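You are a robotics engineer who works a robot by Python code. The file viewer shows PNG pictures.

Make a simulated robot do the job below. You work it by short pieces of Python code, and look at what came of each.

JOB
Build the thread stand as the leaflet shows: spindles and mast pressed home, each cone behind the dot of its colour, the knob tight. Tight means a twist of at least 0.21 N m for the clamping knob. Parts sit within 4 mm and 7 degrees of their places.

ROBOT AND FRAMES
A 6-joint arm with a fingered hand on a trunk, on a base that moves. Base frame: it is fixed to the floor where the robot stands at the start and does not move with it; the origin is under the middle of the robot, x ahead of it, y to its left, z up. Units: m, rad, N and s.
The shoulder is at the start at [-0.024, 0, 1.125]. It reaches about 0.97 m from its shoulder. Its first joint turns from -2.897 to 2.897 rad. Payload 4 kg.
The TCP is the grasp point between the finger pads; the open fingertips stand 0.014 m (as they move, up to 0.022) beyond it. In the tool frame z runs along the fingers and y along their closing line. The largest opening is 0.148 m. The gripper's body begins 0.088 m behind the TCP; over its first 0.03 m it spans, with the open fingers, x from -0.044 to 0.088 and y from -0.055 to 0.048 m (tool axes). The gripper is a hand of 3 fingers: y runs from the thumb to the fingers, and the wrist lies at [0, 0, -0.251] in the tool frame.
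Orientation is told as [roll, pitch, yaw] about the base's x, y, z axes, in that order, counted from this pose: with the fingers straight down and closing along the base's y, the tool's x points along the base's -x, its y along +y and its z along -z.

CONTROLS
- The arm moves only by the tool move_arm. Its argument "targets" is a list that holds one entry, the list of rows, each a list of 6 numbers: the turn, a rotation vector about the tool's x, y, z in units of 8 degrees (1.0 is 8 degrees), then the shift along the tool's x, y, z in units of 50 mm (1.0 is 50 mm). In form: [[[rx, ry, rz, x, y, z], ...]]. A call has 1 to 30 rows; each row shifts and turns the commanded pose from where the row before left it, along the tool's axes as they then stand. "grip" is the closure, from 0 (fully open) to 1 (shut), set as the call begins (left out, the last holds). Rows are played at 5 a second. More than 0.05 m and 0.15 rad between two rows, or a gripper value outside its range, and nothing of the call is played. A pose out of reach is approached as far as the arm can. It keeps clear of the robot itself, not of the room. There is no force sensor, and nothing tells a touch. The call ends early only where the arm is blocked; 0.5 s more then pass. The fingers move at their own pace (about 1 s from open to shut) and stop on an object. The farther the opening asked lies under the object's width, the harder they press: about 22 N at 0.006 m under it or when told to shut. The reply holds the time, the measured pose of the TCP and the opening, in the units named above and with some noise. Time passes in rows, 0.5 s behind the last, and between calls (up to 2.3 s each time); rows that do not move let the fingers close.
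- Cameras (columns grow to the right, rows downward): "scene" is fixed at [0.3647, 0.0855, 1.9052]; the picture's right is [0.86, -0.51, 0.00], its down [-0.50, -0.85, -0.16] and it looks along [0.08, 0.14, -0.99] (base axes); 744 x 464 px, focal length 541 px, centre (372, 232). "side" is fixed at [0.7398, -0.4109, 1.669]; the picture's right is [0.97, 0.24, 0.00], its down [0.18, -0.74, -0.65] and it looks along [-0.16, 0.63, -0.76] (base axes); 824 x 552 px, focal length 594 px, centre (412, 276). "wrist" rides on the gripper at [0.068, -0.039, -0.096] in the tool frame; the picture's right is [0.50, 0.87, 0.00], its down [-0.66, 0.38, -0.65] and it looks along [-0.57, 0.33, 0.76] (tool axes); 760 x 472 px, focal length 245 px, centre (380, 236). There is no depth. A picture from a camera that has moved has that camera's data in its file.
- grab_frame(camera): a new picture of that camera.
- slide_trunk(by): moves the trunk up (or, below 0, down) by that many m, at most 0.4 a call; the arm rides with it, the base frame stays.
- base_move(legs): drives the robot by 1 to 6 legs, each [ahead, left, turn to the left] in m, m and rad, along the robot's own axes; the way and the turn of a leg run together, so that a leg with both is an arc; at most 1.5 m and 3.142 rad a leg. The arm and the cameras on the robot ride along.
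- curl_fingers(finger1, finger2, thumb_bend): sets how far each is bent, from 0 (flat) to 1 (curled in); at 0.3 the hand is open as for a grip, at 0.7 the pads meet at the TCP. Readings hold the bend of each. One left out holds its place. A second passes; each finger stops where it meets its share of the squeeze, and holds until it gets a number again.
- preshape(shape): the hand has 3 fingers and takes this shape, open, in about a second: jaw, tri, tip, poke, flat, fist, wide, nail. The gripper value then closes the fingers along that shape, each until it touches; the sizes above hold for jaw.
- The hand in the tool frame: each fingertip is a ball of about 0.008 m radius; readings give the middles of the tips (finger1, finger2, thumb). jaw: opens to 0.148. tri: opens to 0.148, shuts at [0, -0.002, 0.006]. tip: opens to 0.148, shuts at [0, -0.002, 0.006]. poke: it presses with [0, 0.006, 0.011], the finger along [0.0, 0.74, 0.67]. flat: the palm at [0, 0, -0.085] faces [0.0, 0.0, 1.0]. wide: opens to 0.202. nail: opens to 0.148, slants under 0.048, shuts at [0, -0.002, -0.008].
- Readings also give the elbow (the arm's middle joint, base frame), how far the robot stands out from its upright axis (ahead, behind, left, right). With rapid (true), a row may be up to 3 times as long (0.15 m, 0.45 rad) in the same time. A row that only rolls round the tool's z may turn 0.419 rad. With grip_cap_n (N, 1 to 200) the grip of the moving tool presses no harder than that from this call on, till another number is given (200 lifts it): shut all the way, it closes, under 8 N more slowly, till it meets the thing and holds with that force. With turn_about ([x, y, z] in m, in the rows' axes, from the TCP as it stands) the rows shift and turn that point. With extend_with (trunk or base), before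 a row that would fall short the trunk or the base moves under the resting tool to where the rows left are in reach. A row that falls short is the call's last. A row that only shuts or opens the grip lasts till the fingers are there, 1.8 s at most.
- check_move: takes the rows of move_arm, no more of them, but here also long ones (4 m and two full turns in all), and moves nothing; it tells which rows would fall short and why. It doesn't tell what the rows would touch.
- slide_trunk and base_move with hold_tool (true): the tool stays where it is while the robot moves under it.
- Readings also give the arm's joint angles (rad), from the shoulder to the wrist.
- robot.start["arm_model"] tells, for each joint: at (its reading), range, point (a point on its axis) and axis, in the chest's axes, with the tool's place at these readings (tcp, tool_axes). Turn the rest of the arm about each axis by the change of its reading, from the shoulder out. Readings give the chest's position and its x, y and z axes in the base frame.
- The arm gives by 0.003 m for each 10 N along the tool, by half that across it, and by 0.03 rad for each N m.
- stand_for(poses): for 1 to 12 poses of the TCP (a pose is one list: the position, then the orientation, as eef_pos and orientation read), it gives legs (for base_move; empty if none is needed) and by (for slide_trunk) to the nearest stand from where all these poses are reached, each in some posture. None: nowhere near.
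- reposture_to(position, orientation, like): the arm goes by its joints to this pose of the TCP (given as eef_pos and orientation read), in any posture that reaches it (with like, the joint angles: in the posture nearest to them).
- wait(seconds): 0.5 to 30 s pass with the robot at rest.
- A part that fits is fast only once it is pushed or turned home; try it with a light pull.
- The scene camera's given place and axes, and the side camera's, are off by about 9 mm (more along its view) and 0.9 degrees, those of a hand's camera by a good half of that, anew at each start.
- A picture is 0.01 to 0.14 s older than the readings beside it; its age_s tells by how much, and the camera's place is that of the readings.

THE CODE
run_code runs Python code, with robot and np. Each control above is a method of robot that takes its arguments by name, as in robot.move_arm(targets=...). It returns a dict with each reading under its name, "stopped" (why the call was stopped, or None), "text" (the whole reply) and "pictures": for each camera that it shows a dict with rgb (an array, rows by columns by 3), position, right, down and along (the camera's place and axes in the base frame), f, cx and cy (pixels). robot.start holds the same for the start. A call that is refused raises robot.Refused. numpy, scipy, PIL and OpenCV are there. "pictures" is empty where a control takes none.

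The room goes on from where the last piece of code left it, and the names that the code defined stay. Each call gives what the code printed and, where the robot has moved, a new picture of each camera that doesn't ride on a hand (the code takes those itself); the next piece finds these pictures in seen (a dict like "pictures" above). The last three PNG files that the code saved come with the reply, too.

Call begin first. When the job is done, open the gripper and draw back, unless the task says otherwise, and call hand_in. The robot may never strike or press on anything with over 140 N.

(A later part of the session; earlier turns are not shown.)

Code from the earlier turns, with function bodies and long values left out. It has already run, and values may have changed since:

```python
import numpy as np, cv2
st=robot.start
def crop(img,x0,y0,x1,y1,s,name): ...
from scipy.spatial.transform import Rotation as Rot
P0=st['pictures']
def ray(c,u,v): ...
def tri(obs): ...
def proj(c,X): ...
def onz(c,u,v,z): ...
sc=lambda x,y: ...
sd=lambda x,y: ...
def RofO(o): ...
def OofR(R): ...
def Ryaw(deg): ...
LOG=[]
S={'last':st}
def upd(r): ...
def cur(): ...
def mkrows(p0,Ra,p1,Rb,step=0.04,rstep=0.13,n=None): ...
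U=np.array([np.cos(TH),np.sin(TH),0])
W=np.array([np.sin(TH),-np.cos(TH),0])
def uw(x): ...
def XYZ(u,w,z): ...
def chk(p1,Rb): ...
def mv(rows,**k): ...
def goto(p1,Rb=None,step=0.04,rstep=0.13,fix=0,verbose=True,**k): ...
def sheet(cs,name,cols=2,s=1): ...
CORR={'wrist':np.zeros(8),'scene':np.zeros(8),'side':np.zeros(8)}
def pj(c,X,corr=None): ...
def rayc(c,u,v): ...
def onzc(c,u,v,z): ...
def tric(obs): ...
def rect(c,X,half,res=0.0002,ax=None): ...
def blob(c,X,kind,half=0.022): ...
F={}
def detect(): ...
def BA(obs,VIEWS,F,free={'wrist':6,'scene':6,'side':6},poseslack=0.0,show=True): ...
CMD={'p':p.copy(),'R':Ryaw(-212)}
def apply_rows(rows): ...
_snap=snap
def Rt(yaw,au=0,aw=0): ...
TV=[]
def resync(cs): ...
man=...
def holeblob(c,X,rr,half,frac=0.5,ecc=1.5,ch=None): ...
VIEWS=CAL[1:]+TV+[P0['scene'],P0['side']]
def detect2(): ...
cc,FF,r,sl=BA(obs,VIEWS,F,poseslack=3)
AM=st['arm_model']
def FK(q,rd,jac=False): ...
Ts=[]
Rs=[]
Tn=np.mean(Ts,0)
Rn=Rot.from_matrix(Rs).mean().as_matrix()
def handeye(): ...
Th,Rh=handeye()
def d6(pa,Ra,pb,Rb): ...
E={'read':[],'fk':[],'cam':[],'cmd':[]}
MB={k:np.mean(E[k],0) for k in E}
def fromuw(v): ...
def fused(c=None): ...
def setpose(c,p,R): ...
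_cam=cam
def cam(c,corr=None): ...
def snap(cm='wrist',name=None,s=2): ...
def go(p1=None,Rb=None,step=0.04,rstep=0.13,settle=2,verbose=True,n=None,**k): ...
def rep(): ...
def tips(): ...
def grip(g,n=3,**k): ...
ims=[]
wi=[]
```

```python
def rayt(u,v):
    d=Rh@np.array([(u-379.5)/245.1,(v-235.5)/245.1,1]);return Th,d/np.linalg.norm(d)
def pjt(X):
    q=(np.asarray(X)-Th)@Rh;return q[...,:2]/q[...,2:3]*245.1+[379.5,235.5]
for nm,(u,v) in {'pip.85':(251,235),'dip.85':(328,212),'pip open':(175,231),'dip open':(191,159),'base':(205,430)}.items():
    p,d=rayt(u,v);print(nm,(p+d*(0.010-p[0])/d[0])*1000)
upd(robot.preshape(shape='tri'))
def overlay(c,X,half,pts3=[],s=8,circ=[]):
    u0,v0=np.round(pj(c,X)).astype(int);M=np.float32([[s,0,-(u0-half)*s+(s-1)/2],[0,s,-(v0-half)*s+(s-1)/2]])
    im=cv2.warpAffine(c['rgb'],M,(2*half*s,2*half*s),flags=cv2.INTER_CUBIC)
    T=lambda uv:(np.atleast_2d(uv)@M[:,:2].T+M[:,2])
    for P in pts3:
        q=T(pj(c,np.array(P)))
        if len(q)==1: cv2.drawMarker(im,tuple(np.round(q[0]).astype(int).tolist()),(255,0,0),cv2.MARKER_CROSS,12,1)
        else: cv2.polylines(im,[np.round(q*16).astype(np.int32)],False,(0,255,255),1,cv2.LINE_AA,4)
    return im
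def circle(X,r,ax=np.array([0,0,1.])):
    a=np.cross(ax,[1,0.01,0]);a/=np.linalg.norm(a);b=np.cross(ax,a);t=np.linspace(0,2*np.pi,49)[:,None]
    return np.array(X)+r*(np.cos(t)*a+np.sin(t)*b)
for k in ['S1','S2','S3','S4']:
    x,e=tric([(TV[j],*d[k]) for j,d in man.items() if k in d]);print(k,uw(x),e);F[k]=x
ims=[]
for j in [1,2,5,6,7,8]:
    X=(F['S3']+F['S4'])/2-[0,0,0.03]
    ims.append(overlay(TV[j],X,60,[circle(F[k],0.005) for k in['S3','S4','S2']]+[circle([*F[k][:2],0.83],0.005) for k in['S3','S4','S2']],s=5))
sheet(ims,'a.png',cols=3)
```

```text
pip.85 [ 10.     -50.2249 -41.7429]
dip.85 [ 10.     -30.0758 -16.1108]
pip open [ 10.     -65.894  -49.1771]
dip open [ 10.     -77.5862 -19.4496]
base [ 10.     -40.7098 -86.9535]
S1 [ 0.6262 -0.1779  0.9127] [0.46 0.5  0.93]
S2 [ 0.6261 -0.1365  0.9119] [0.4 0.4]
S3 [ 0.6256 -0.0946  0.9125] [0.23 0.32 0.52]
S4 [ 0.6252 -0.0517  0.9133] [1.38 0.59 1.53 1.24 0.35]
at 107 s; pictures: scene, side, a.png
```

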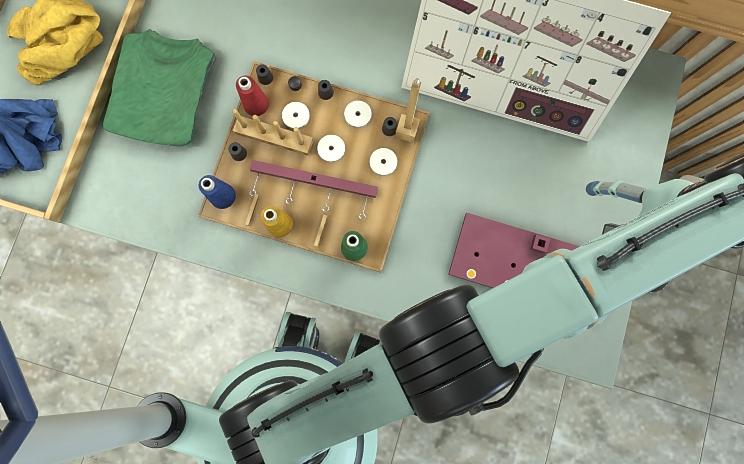

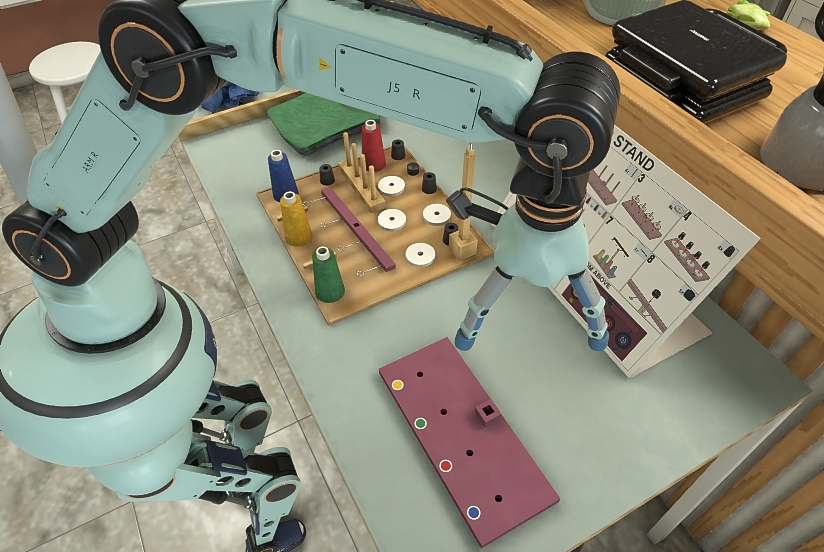

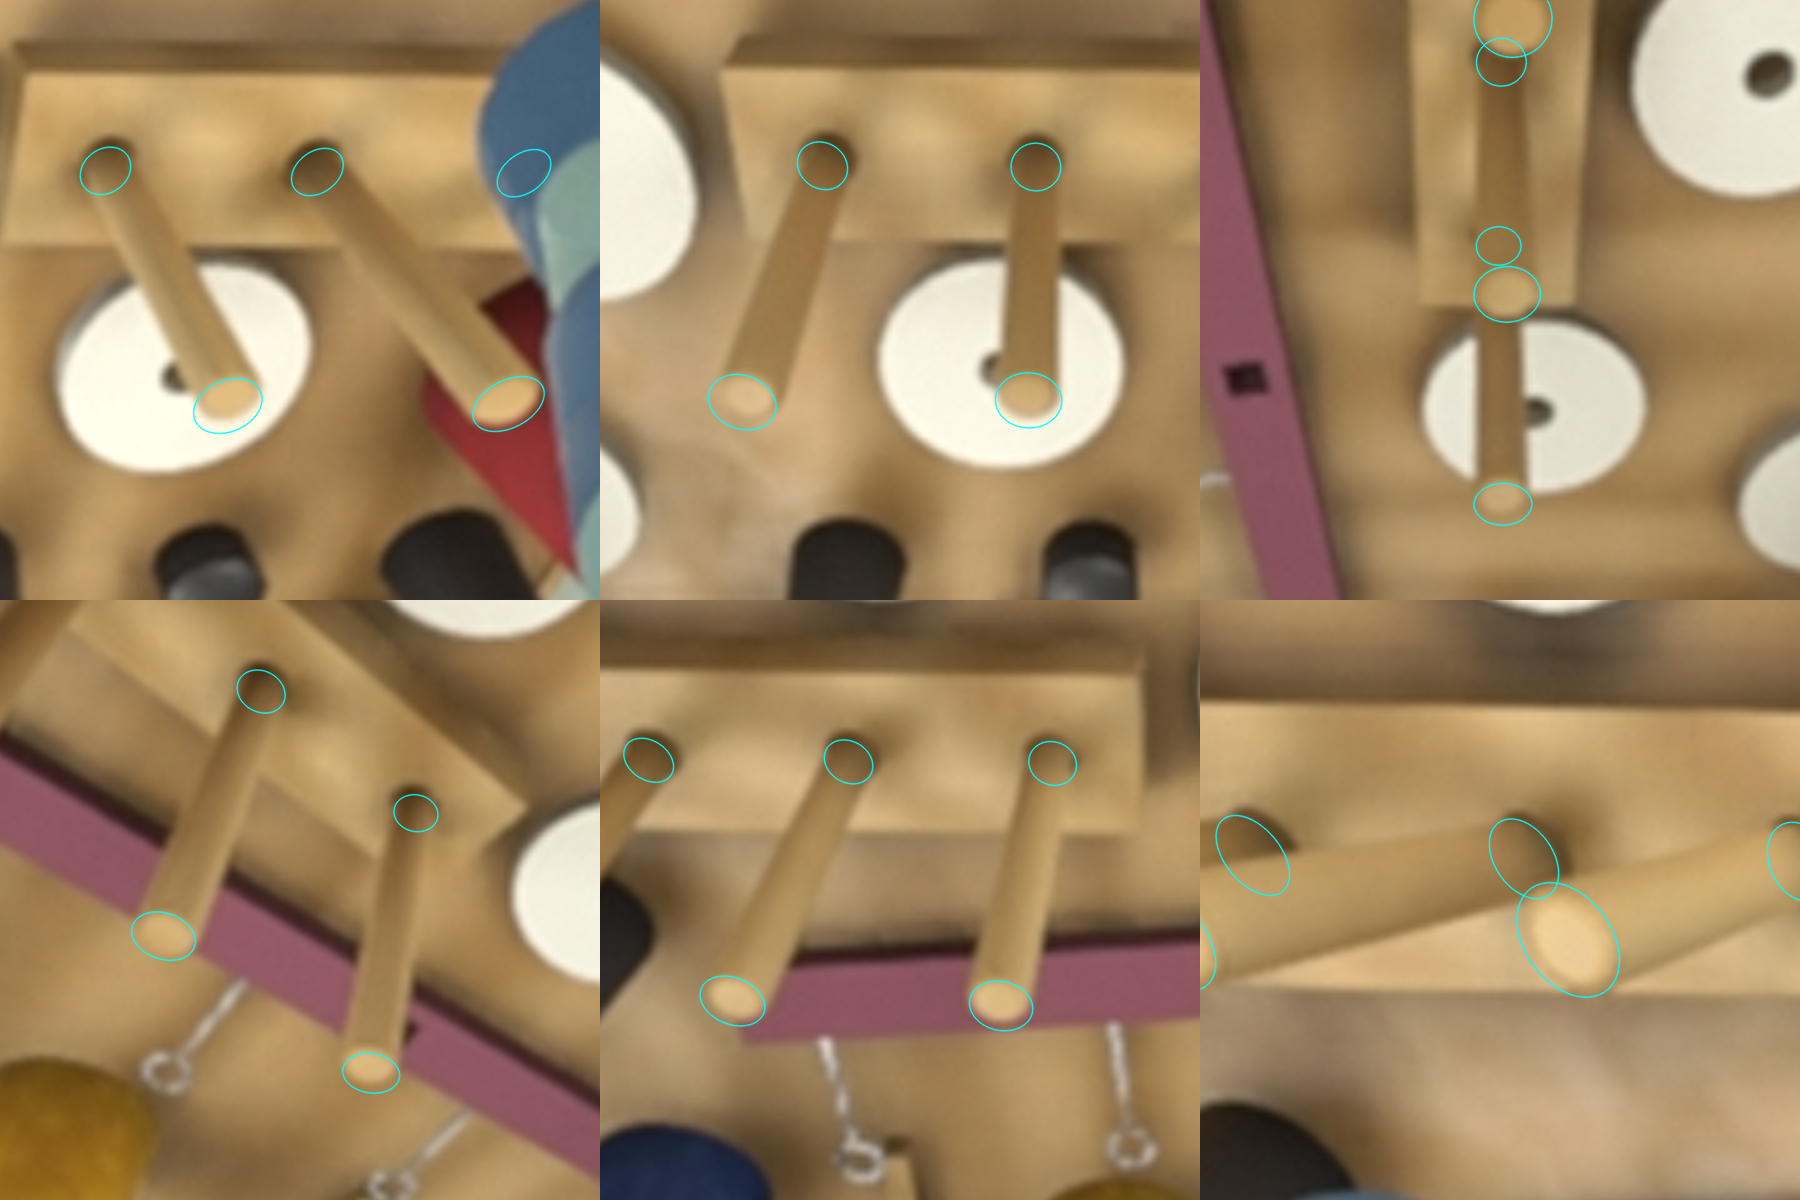

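```python
for k,(u,w) in {'S4':(0.6250,-0.0525),'S3':(0.6255,-0.0945),'S2':(0.626,-0.1365),'S1':(0.6264,-0.1785)}.items(): F[k]=XYZ(u,w,0.9125)
UP=np.array([0,0,1.])
def trim(rot=True,pos=True,gain=1.0):
    # declare the fused pose to be the commanded one
    p,R=fused(snap())
    if pos: CMD['p']=CMD['p']+gain*(p-CMD['p'])
    if rot: CMD['R']=Rot.from_rotvec(gain*Rot.from_matrix(R@CMD['R'].T).as_rotvec()).as_matrix()@CMD['R']
go(XYZ(0.52,0.30,1.02),Ryaw(-77),grip=0.78)
go(XYZ(0.54,-0.02,1.0))
go(F['S4']+UP*0.03);trim(gain=0.7);go(F['S4']+UP*0.025,Ryaw(-77))
c=snap(name='a.png');print(tips()*1000)
p,R=c['tool']
sheet([overlay(c,F['S4'],70,[circle(F['S4'],0.005),[p+R[:,2]*(p[2]-0.9125)]],s=6)],'b.png',cols=1)
```

```text
at [0.5197 0.2996 1.0202] err [-0.3 -0.4  0.2] [-0.2  -0.05 -0.01] open 0.0336
at [ 0.5401 -0.0194  0.9997] err [ 0.1  0.6 -0.3] [0.01 0.22 0.05] open 0.0325
at [ 0.6254 -0.0529  0.9428] err [ 0.4 -0.4  0.3] [0.01 0.1  0.05] open 0.0325
at [ 0.6252 -0.0523  0.9379] err [0.2 0.2 0.4] [0.05 0.2  0.06] open 0.0325
[[ 20.7  11.6   5.9]
 [-21.2  12.6   6.3]
 [ -1.  -23.8   6.2]]
at 113 s; pictures: scene, side, a.png, b.png
```

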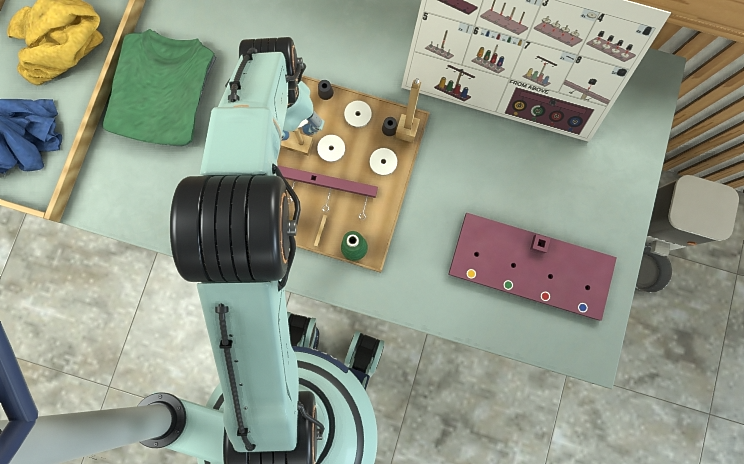

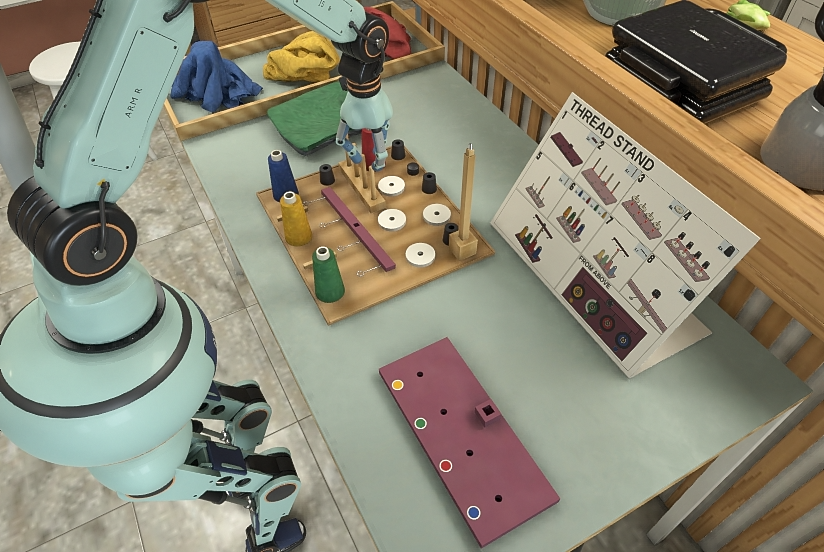

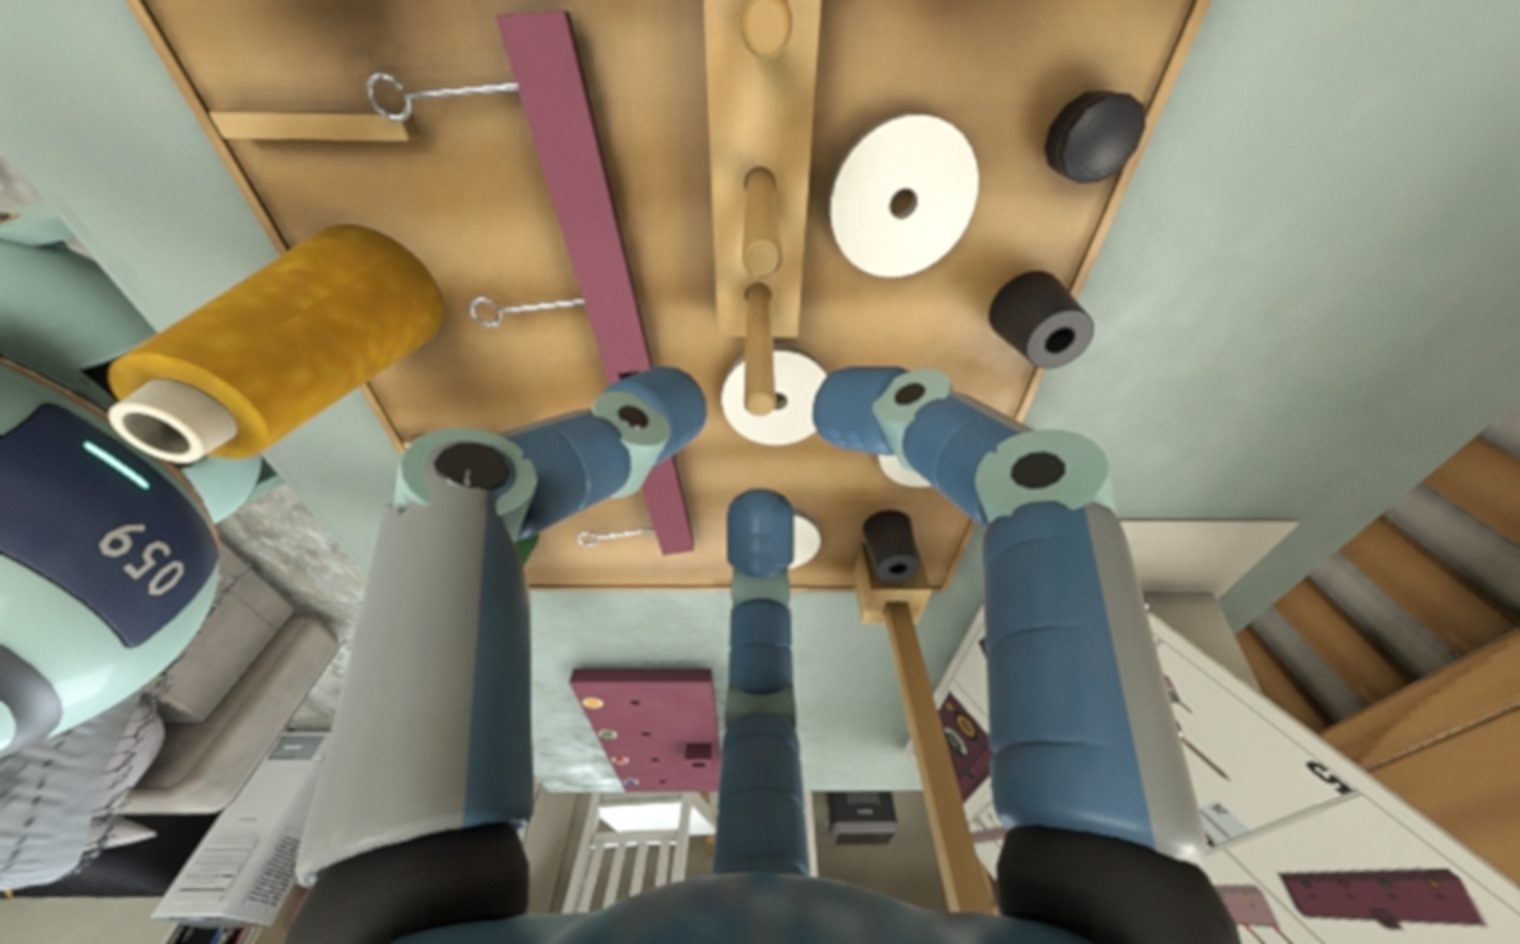

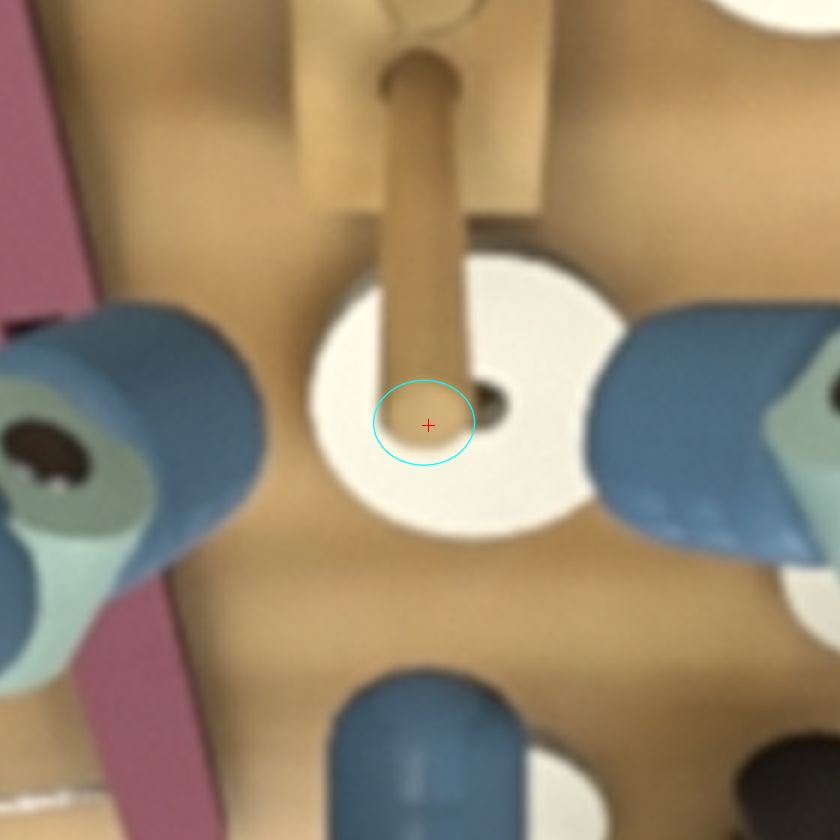

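```python
go(F['S4']-UP*0.02-W*0.0004,step=0.015)
c0=snap()
grip(1.0,n=6,grip_cap_n=5);c1=snap()
grip(1.0,n=4,grip_cap_n=200);rep();c2=snap()
def wcrop(c,x0=280,y0=110,x1=480,y1=330,s=3): return cv2.resize(c['rgb'][y0:y1,x0:x1],None,fx=s,fy=s,interpolation=cv2.INTER_CUBIC)
sheet([wcrop(c) for c in(c0,c1,c2)],'a.png',cols=3)
print(S['last']['text'])
```

```text
at [ 0.6256 -0.0522  0.8931] err [0.6 0.7 0.6] [ 0.03  0.22 -0.  ] open 0.0325
grip 1.0 open 0.0043 bend [0.68, 0.68, 0.7] tips [[11.1, 5.7, 6.0], [-10.5, 6.4, 6.8], [-0.4, -6.8, 5.4]]
grip 1.0 open 0.0052 bend [0.69, 0.69, 0.71] tips [[9.8, 4.7, 5.1], [-9.4, 5.3, 4.7], [0.0, -5.9, 4.9]]
at [ 0.6256 -0.0522  0.8932] err [0.6 0.7 0.7] [ 0.03  0.22 -0.  ] open 0.0052
t: 118.0
eef_pos: [0.4218, 0.4657, 0.8932]
orientation: [0.001, 0.002, -1.343]
opening: 0.0052
shape: tri
bend: [0.69, 0.69, 0.71]
fingertips: [[0.0098, 0.0047, 0.0051], [-0.0094, 0.0053, 0.0047], [0.0, -0.0059, 0.0049]]
joint angles: [-0.307, 0.581, 0.0, 1.74, -0.065, 0.691, 0.873]
elbow: [0.305, 0.2409, 1.3824]
joints allow a turn about the tool's z of: [2.094, -3.84]
trunk travel left (down, up): [-0.275, 0.042]
robot x, y, heading: [0.1788, 0.0254, 0.745]
stands out: [0.531, 0.278, 0.364, 0.26]
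chest position: [0.1376, -0.0081, 1.13]
chest axes: [[0.7289, 0.6717, -0.1322], [-0.6776, 0.7354, 0.0], [0.0972, 0.0896, 0.9912]]
at 118 s; pictures: scene, side, a.png
```

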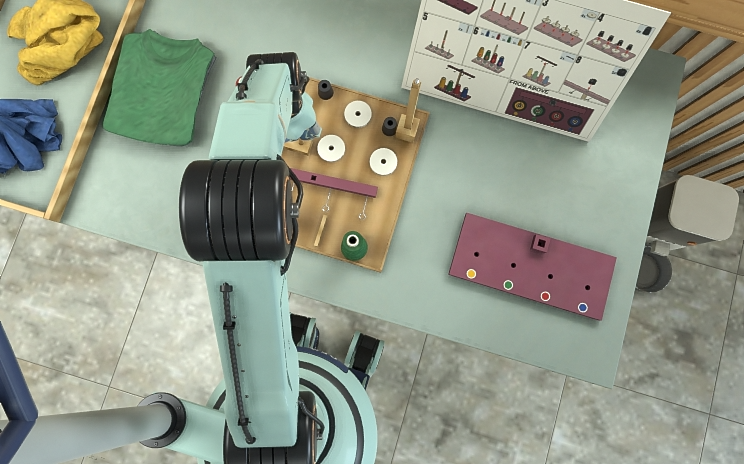

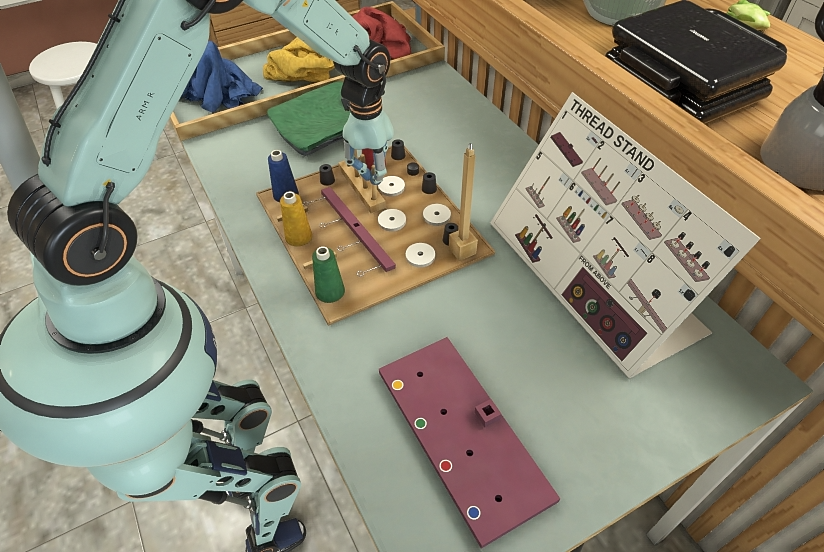

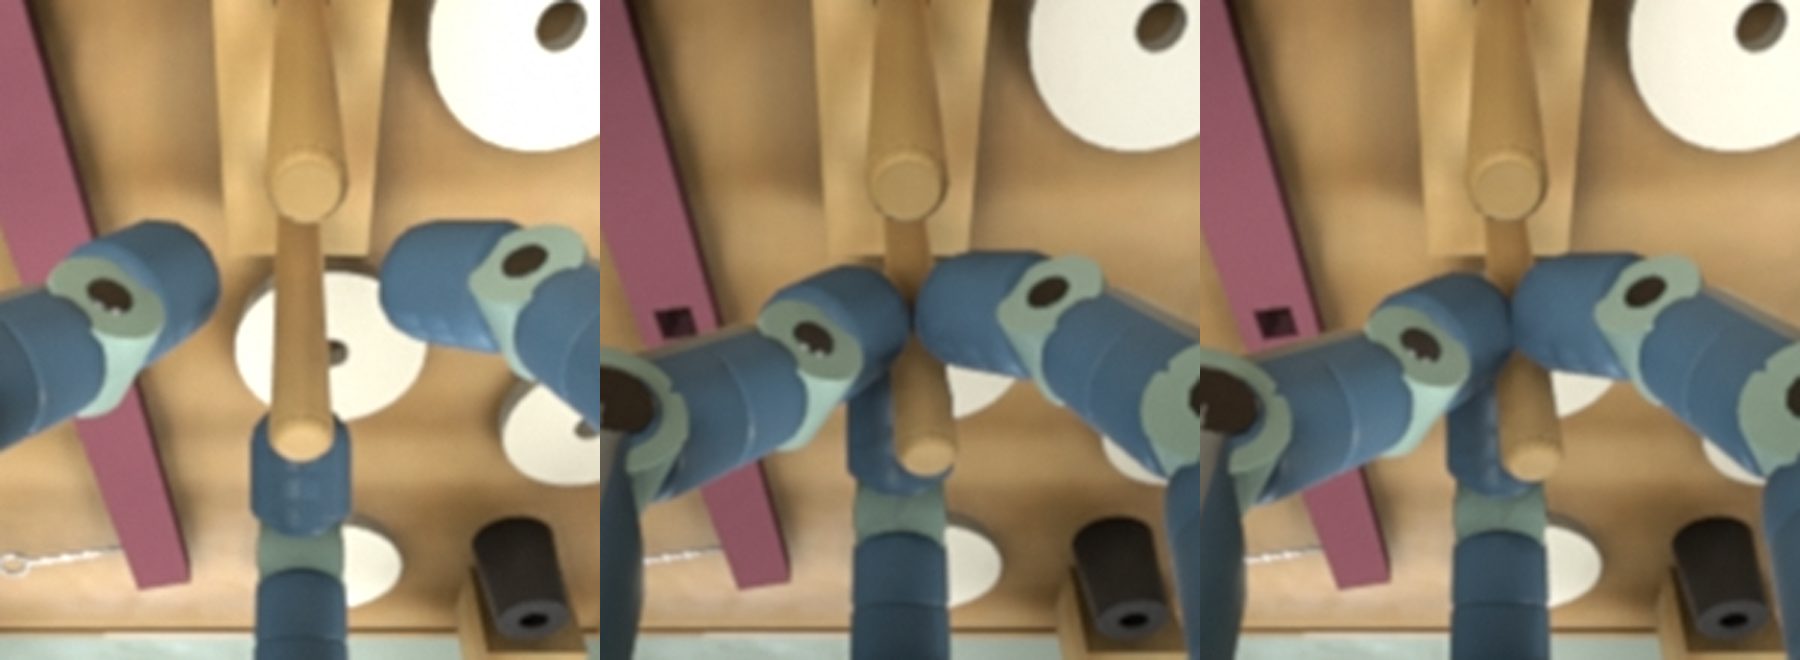

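```python
cs=[]
grip(0.82,n=4);cs.append(snap())
grip(0.90,n=4);cs.append(snap())
grip(0.925,n=4);cs.append(snap())
grip(0.95,n=5);cs.append(snap())
sheet([wcrop(c,300,130,460,300) for c in cs],'a.png',cols=4)
```

```text
grip 0.82 open 0.0269 bend [0.63, 0.63, 0.63] tips [[18.4, 11.0, 6.2], [-17.9, 11.4, 5.8], [0.1, -21.8, 4.9]]
grip 0.9 open 0.0154 bend [0.66, 0.66, 0.66] tips [[13.4, 7.8, 5.9], [-13.4, 8.2, 6.1], [0.0, -15.6, 6.1]]
grip 0.925 open 0.0139 bend [0.7, 0.7, 0.67] tips [[9.1, 5.0, 4.3], [-9.4, 4.6, 4.0], [0.3, -10.8, 4.2]]
grip 0.95 open 0.0146 bend [0.71, 0.7, 0.67] tips [[8.1, 5.1, 3.6], [-8.3, 4.5, 2.8], [0.9, -9.9, 4.6]]
at 124 s; pictures: scene, side, a.png
```

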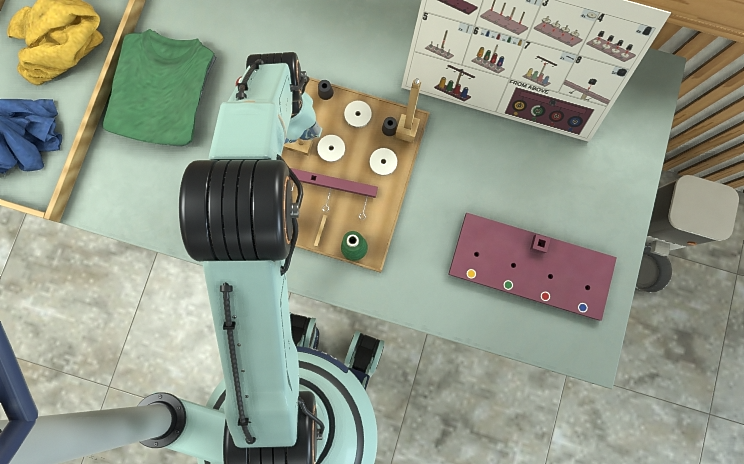

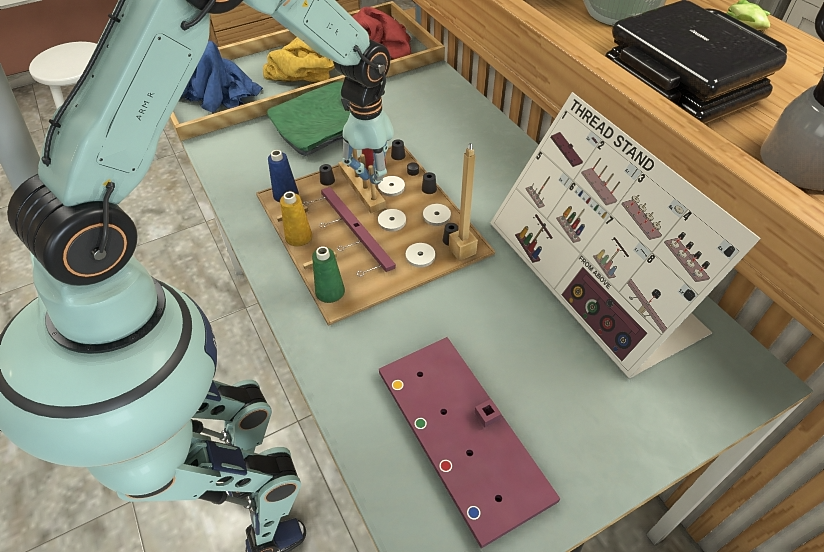

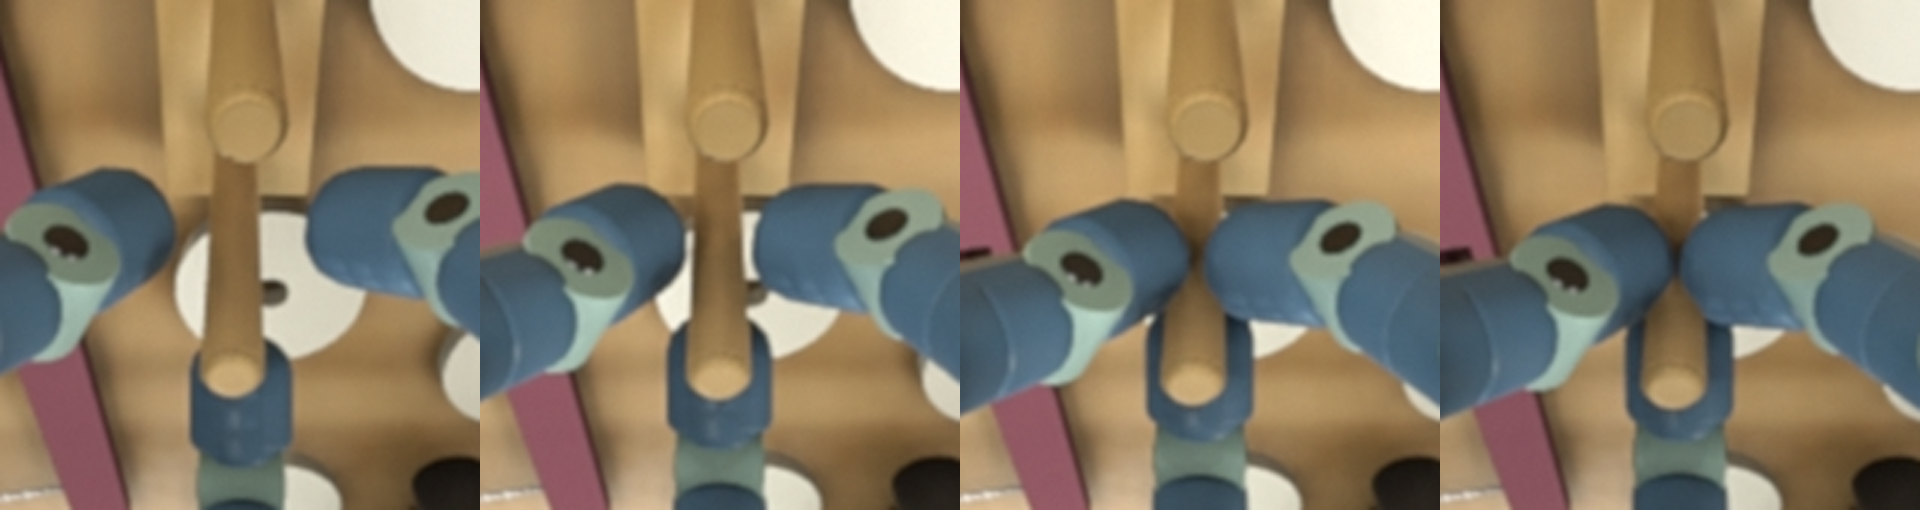

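```python
pg=CMD['p'].copy()
go(pg+UP*0.035,step=0.007);c1=snap();print(tips()*1000)
go(pg+UP*0.15,step=0.025);c2=snap()
sheet([wcrop(c,300,130,460,300) for c in (c1,c2)],'a.png',cols=2)
```

```text
at [ 0.6248 -0.0527  0.9276] err [-0.2  0.2  0.1] [0.07 0.2  0.02] open 0.0146
[[ 8.1  5.1  3.6]
 [-8.3  4.5  2.8]
 [ 0.9 -9.9  4.6]]
at [ 0.6242 -0.053   1.0427] err [-0.8 -0.1  0.2] [0.03 0.2  0.05] open 0.0146
at 127 s; pictures: scene, side, a.png
```

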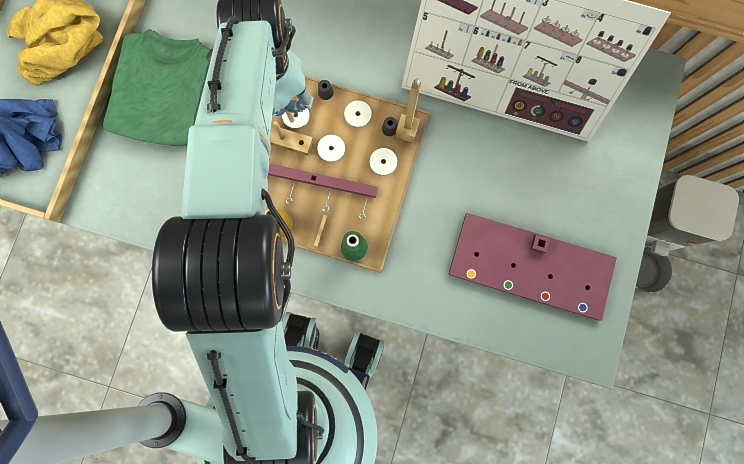

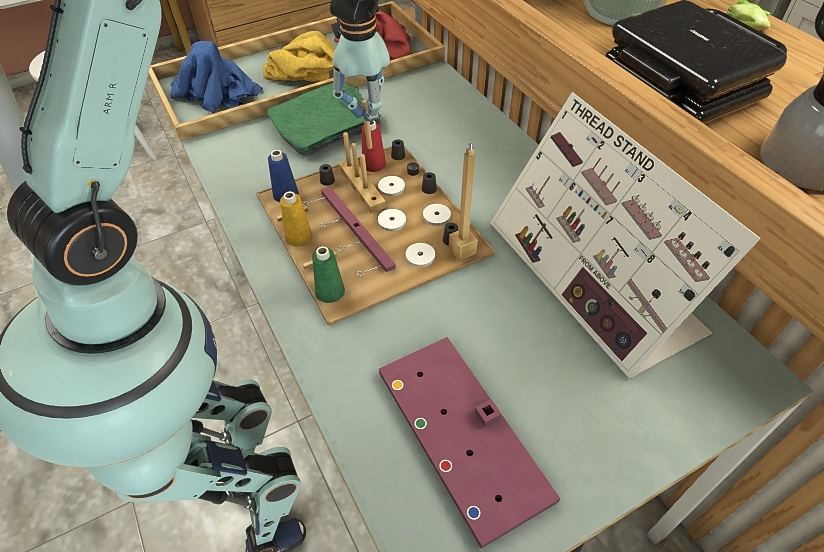

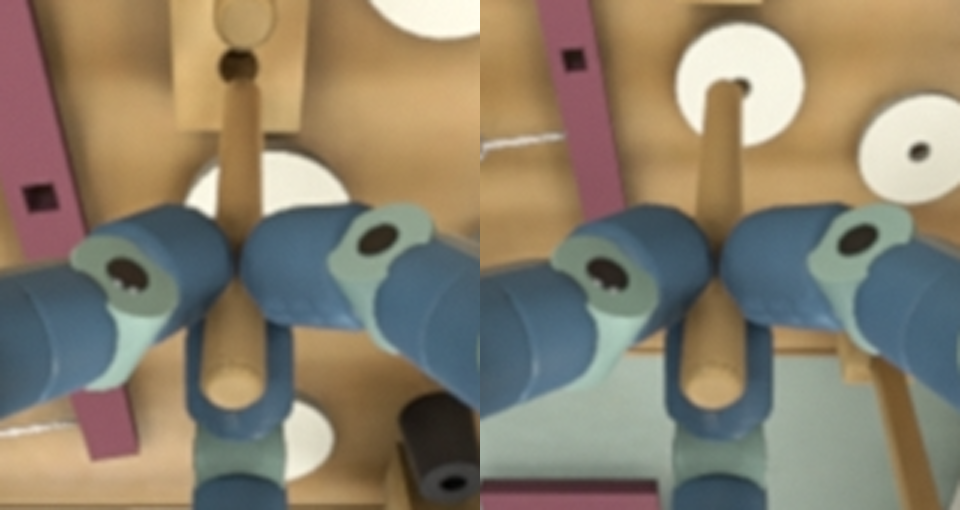

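```python
go(XYZ(0.54,0.05,1.04),step=0.03)
go(XYZ(0.50,0.45,1.02),Ryaw(13),step=0.03)
go(F['h3']+UP*0.105,step=0.025,settle=4)
c=snap(name='a.png');s=snap('side')
sheet([overlay(c,F['h3']+UP*0.06,70,[circle(F['h3'],0.0052)],s=6),overlay(s,F['h3']+UP*0.06,70,[circle(F['h3'],0.0052)],s=6)],'b.png')
```

```text
at [0.5397 0.0495 1.0403] err [-0.3 -0.5  0.3] [ 0.06 -0.12  0.07] open 0.0078
at [0.4991 0.4497 1.0208] err [-0.9 -0.3  0.8] [ 0.08 -0.13  0.15] open 0.0076
at [0.498  0.5945 0.9227] err [-0.7 -0.4  0.4] [-0.01 -0.2   0.05] open 0.0076
at 135 s; pictures: scene, side, a.png, b.png
```

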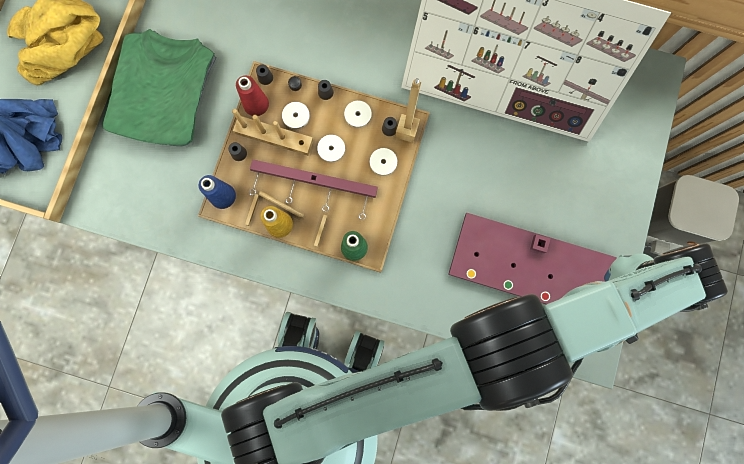

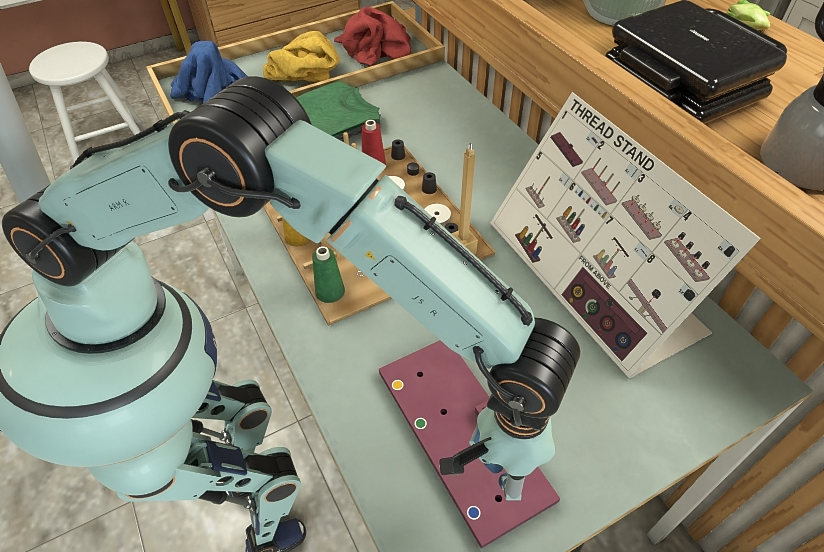

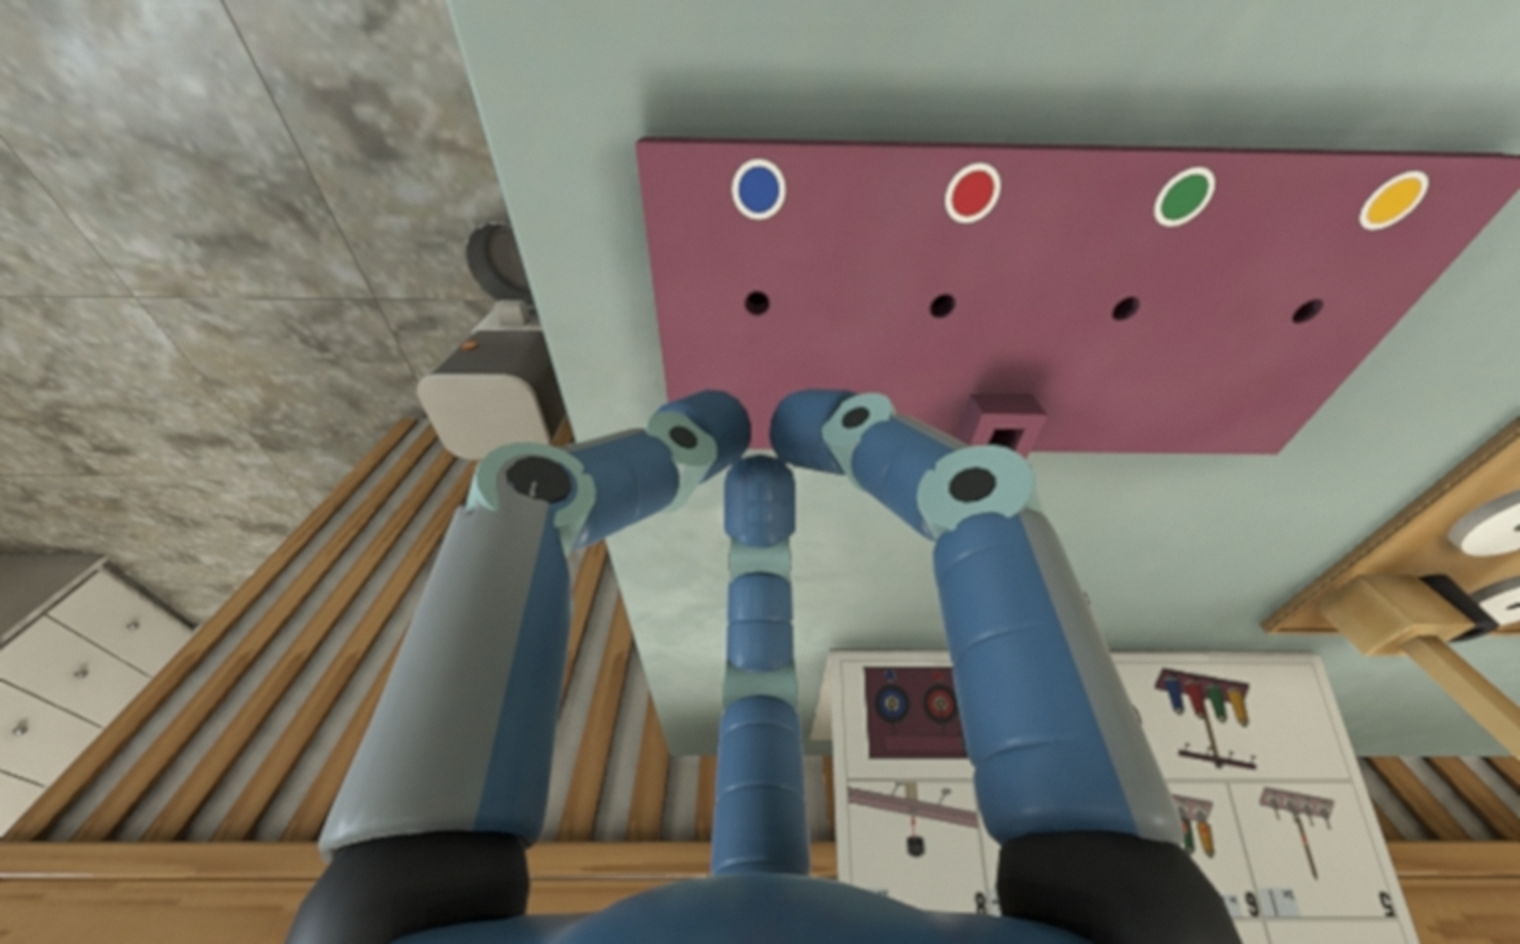

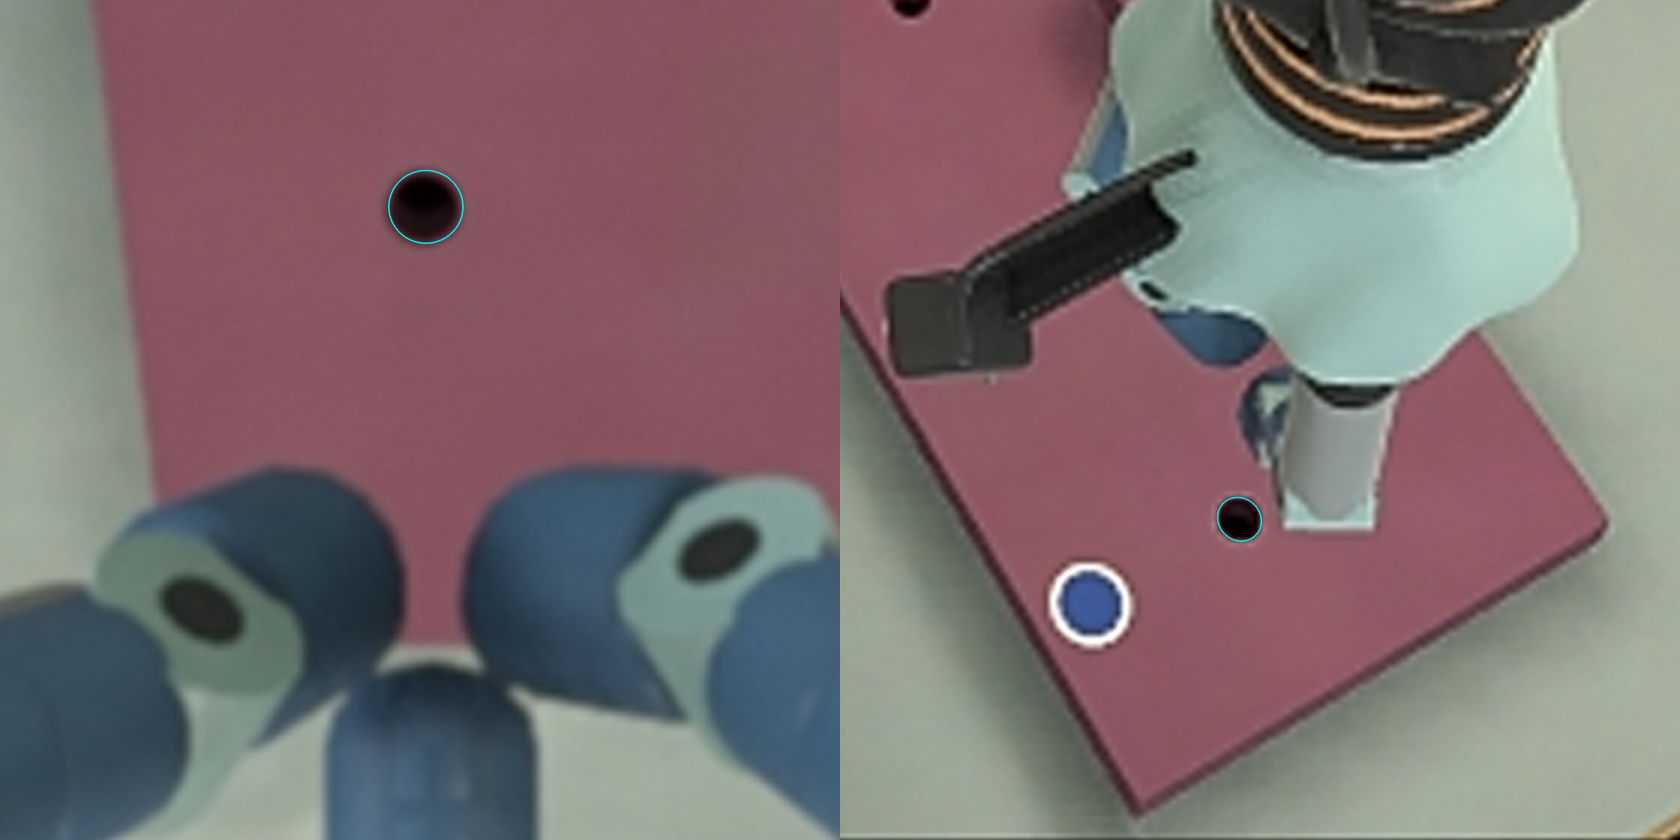

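```python
for l in LOG[-10:]: print(l['t'],l['opening'],l['bend'],np.round(np.array(l['fingertips'])*1000,1).tolist())
print(S['last']['text'])
go(XYZ(0.50,0.45,1.02),step=0.04)
s1=snap('scene');s2=snap('side')
crop(s1['rgb'],190,50,440,280,4,'a.png')
crop(P0['scene']['rgb'],190,50,440,280,4,'b.png')
go(XYZ(0.50,0.10,1.02),Ryaw(13),grip=0.0);go(XYZ(0.54,-0.05,0.98),Ryaw(13));c=snap(name='c.png')
```

```text
118.0 0.0052 [0.69, 0.69, 0.71] [[9.8, 4.7, 5.1], [-9.4, 5.3, 4.7], [0.0, -5.9, 4.9]]
119.6 0.0269 [0.63, 0.63, 0.63] [[18.4, 11.0, 6.2], [-17.9, 11.4, 5.8], [0.1, -21.8, 4.9]]
121.0 0.0154 [0.66, 0.66, 0.66] [[13.4, 7.8, 5.9], [-13.4, 8.2, 6.1], [0.0, -15.6, 6.1]]
122.7 0.0139 [0.7, 0.7, 0.67] [[9.1, 5.0, 4.3], [-9.4, 4.6, 4.0], [0.3, -10.8, 4.2]]
123.9 0.0146 [0.71, 0.7, 0.67] [[8.1, 5.1, 3.6], [-8.3, 4.5, 2.8], [0.9, -9.9, 4.6]]
125.5 0.0146 [0.71, 0.7, 0.67] [[8.1, 5.1, 3.6], [-8.3, 4.5, 2.8], [0.9, -9.9, 4.6]]
127.0 0.0146 [0.71, 0.7, 0.67] [[8.1, 5.1, 3.6], [-8.3, 4.5, 2.8], [0.9, -9.9, 4.6]]
128.9 0.0078 [0.69, 0.69, 0.68] [[9.1, 5.2, 4.9], [-8.8, 3.6, 5.4], [0.4, -11.1, 5.3]]
132.2 0.0076 [0.68, 0.68, 0.68] [[10.3, 5.9, 6.1], [-10.4, 5.5, 5.8], [-0.3, -11.4, 6.3]]
134.5 0.0076 [0.68, 0.68, 0.68] [[10.3, 5.9, 6.1], [-10.4, 5.5, 5.8], [-0.3, -11.4, 6.3]]
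t: 134.5
eef_pos: [0.7689, -0.0941, 0.9227]
orientation: [-0.002, 0.004, 0.229]
opening: 0.0076
shape: tri
bend: [0.68, 0.68, 0.68]
fingertips: [[0.0103, 0.0059, 0.0061], [-0.0104, 0.0055, 0.0058], [-0.0003, -0.0114, 0.0063]]
joint angles: [0.929, 0.796, 0.0, 1.29, 0.124, 0.981, -2.047]
elbow: [0.4723, -0.0201, 1.3363]
joints allow a turn about the tool's z of: [5.061, -0.873]
trunk travel left (down, up): [-0.275, 0.042]
robot x, y, heading: [0.1789, 0.0254, 0.745]
stands out: [0.409, 0.278, 0.364, 0.549]
chest position: [0.1376, -0.0081, 1.13]
chest axes: [[0.7289, 0.6717, -0.1322], [-0.6776, 0.7354, 0.0], [0.0972, 0.0896, 0.9912]]
at [0.4995 0.4497 1.0199] err [-0.5 -0.3 -0.1] [-0.01 -0.17  0.06] open 0.0076
at [0.4998 0.0991 1.0205] err [-0.2 -0.9  0.5] [-0.08 -0.16  0.09] open 0.1475
at [ 0.54   -0.0503  0.9798] err [ 0.  -0.3 -0.2] [-0.03 -0.21  0.07] open 0.1475
at 140 s; pictures: scene, side, a.png, b.png, c.png
```

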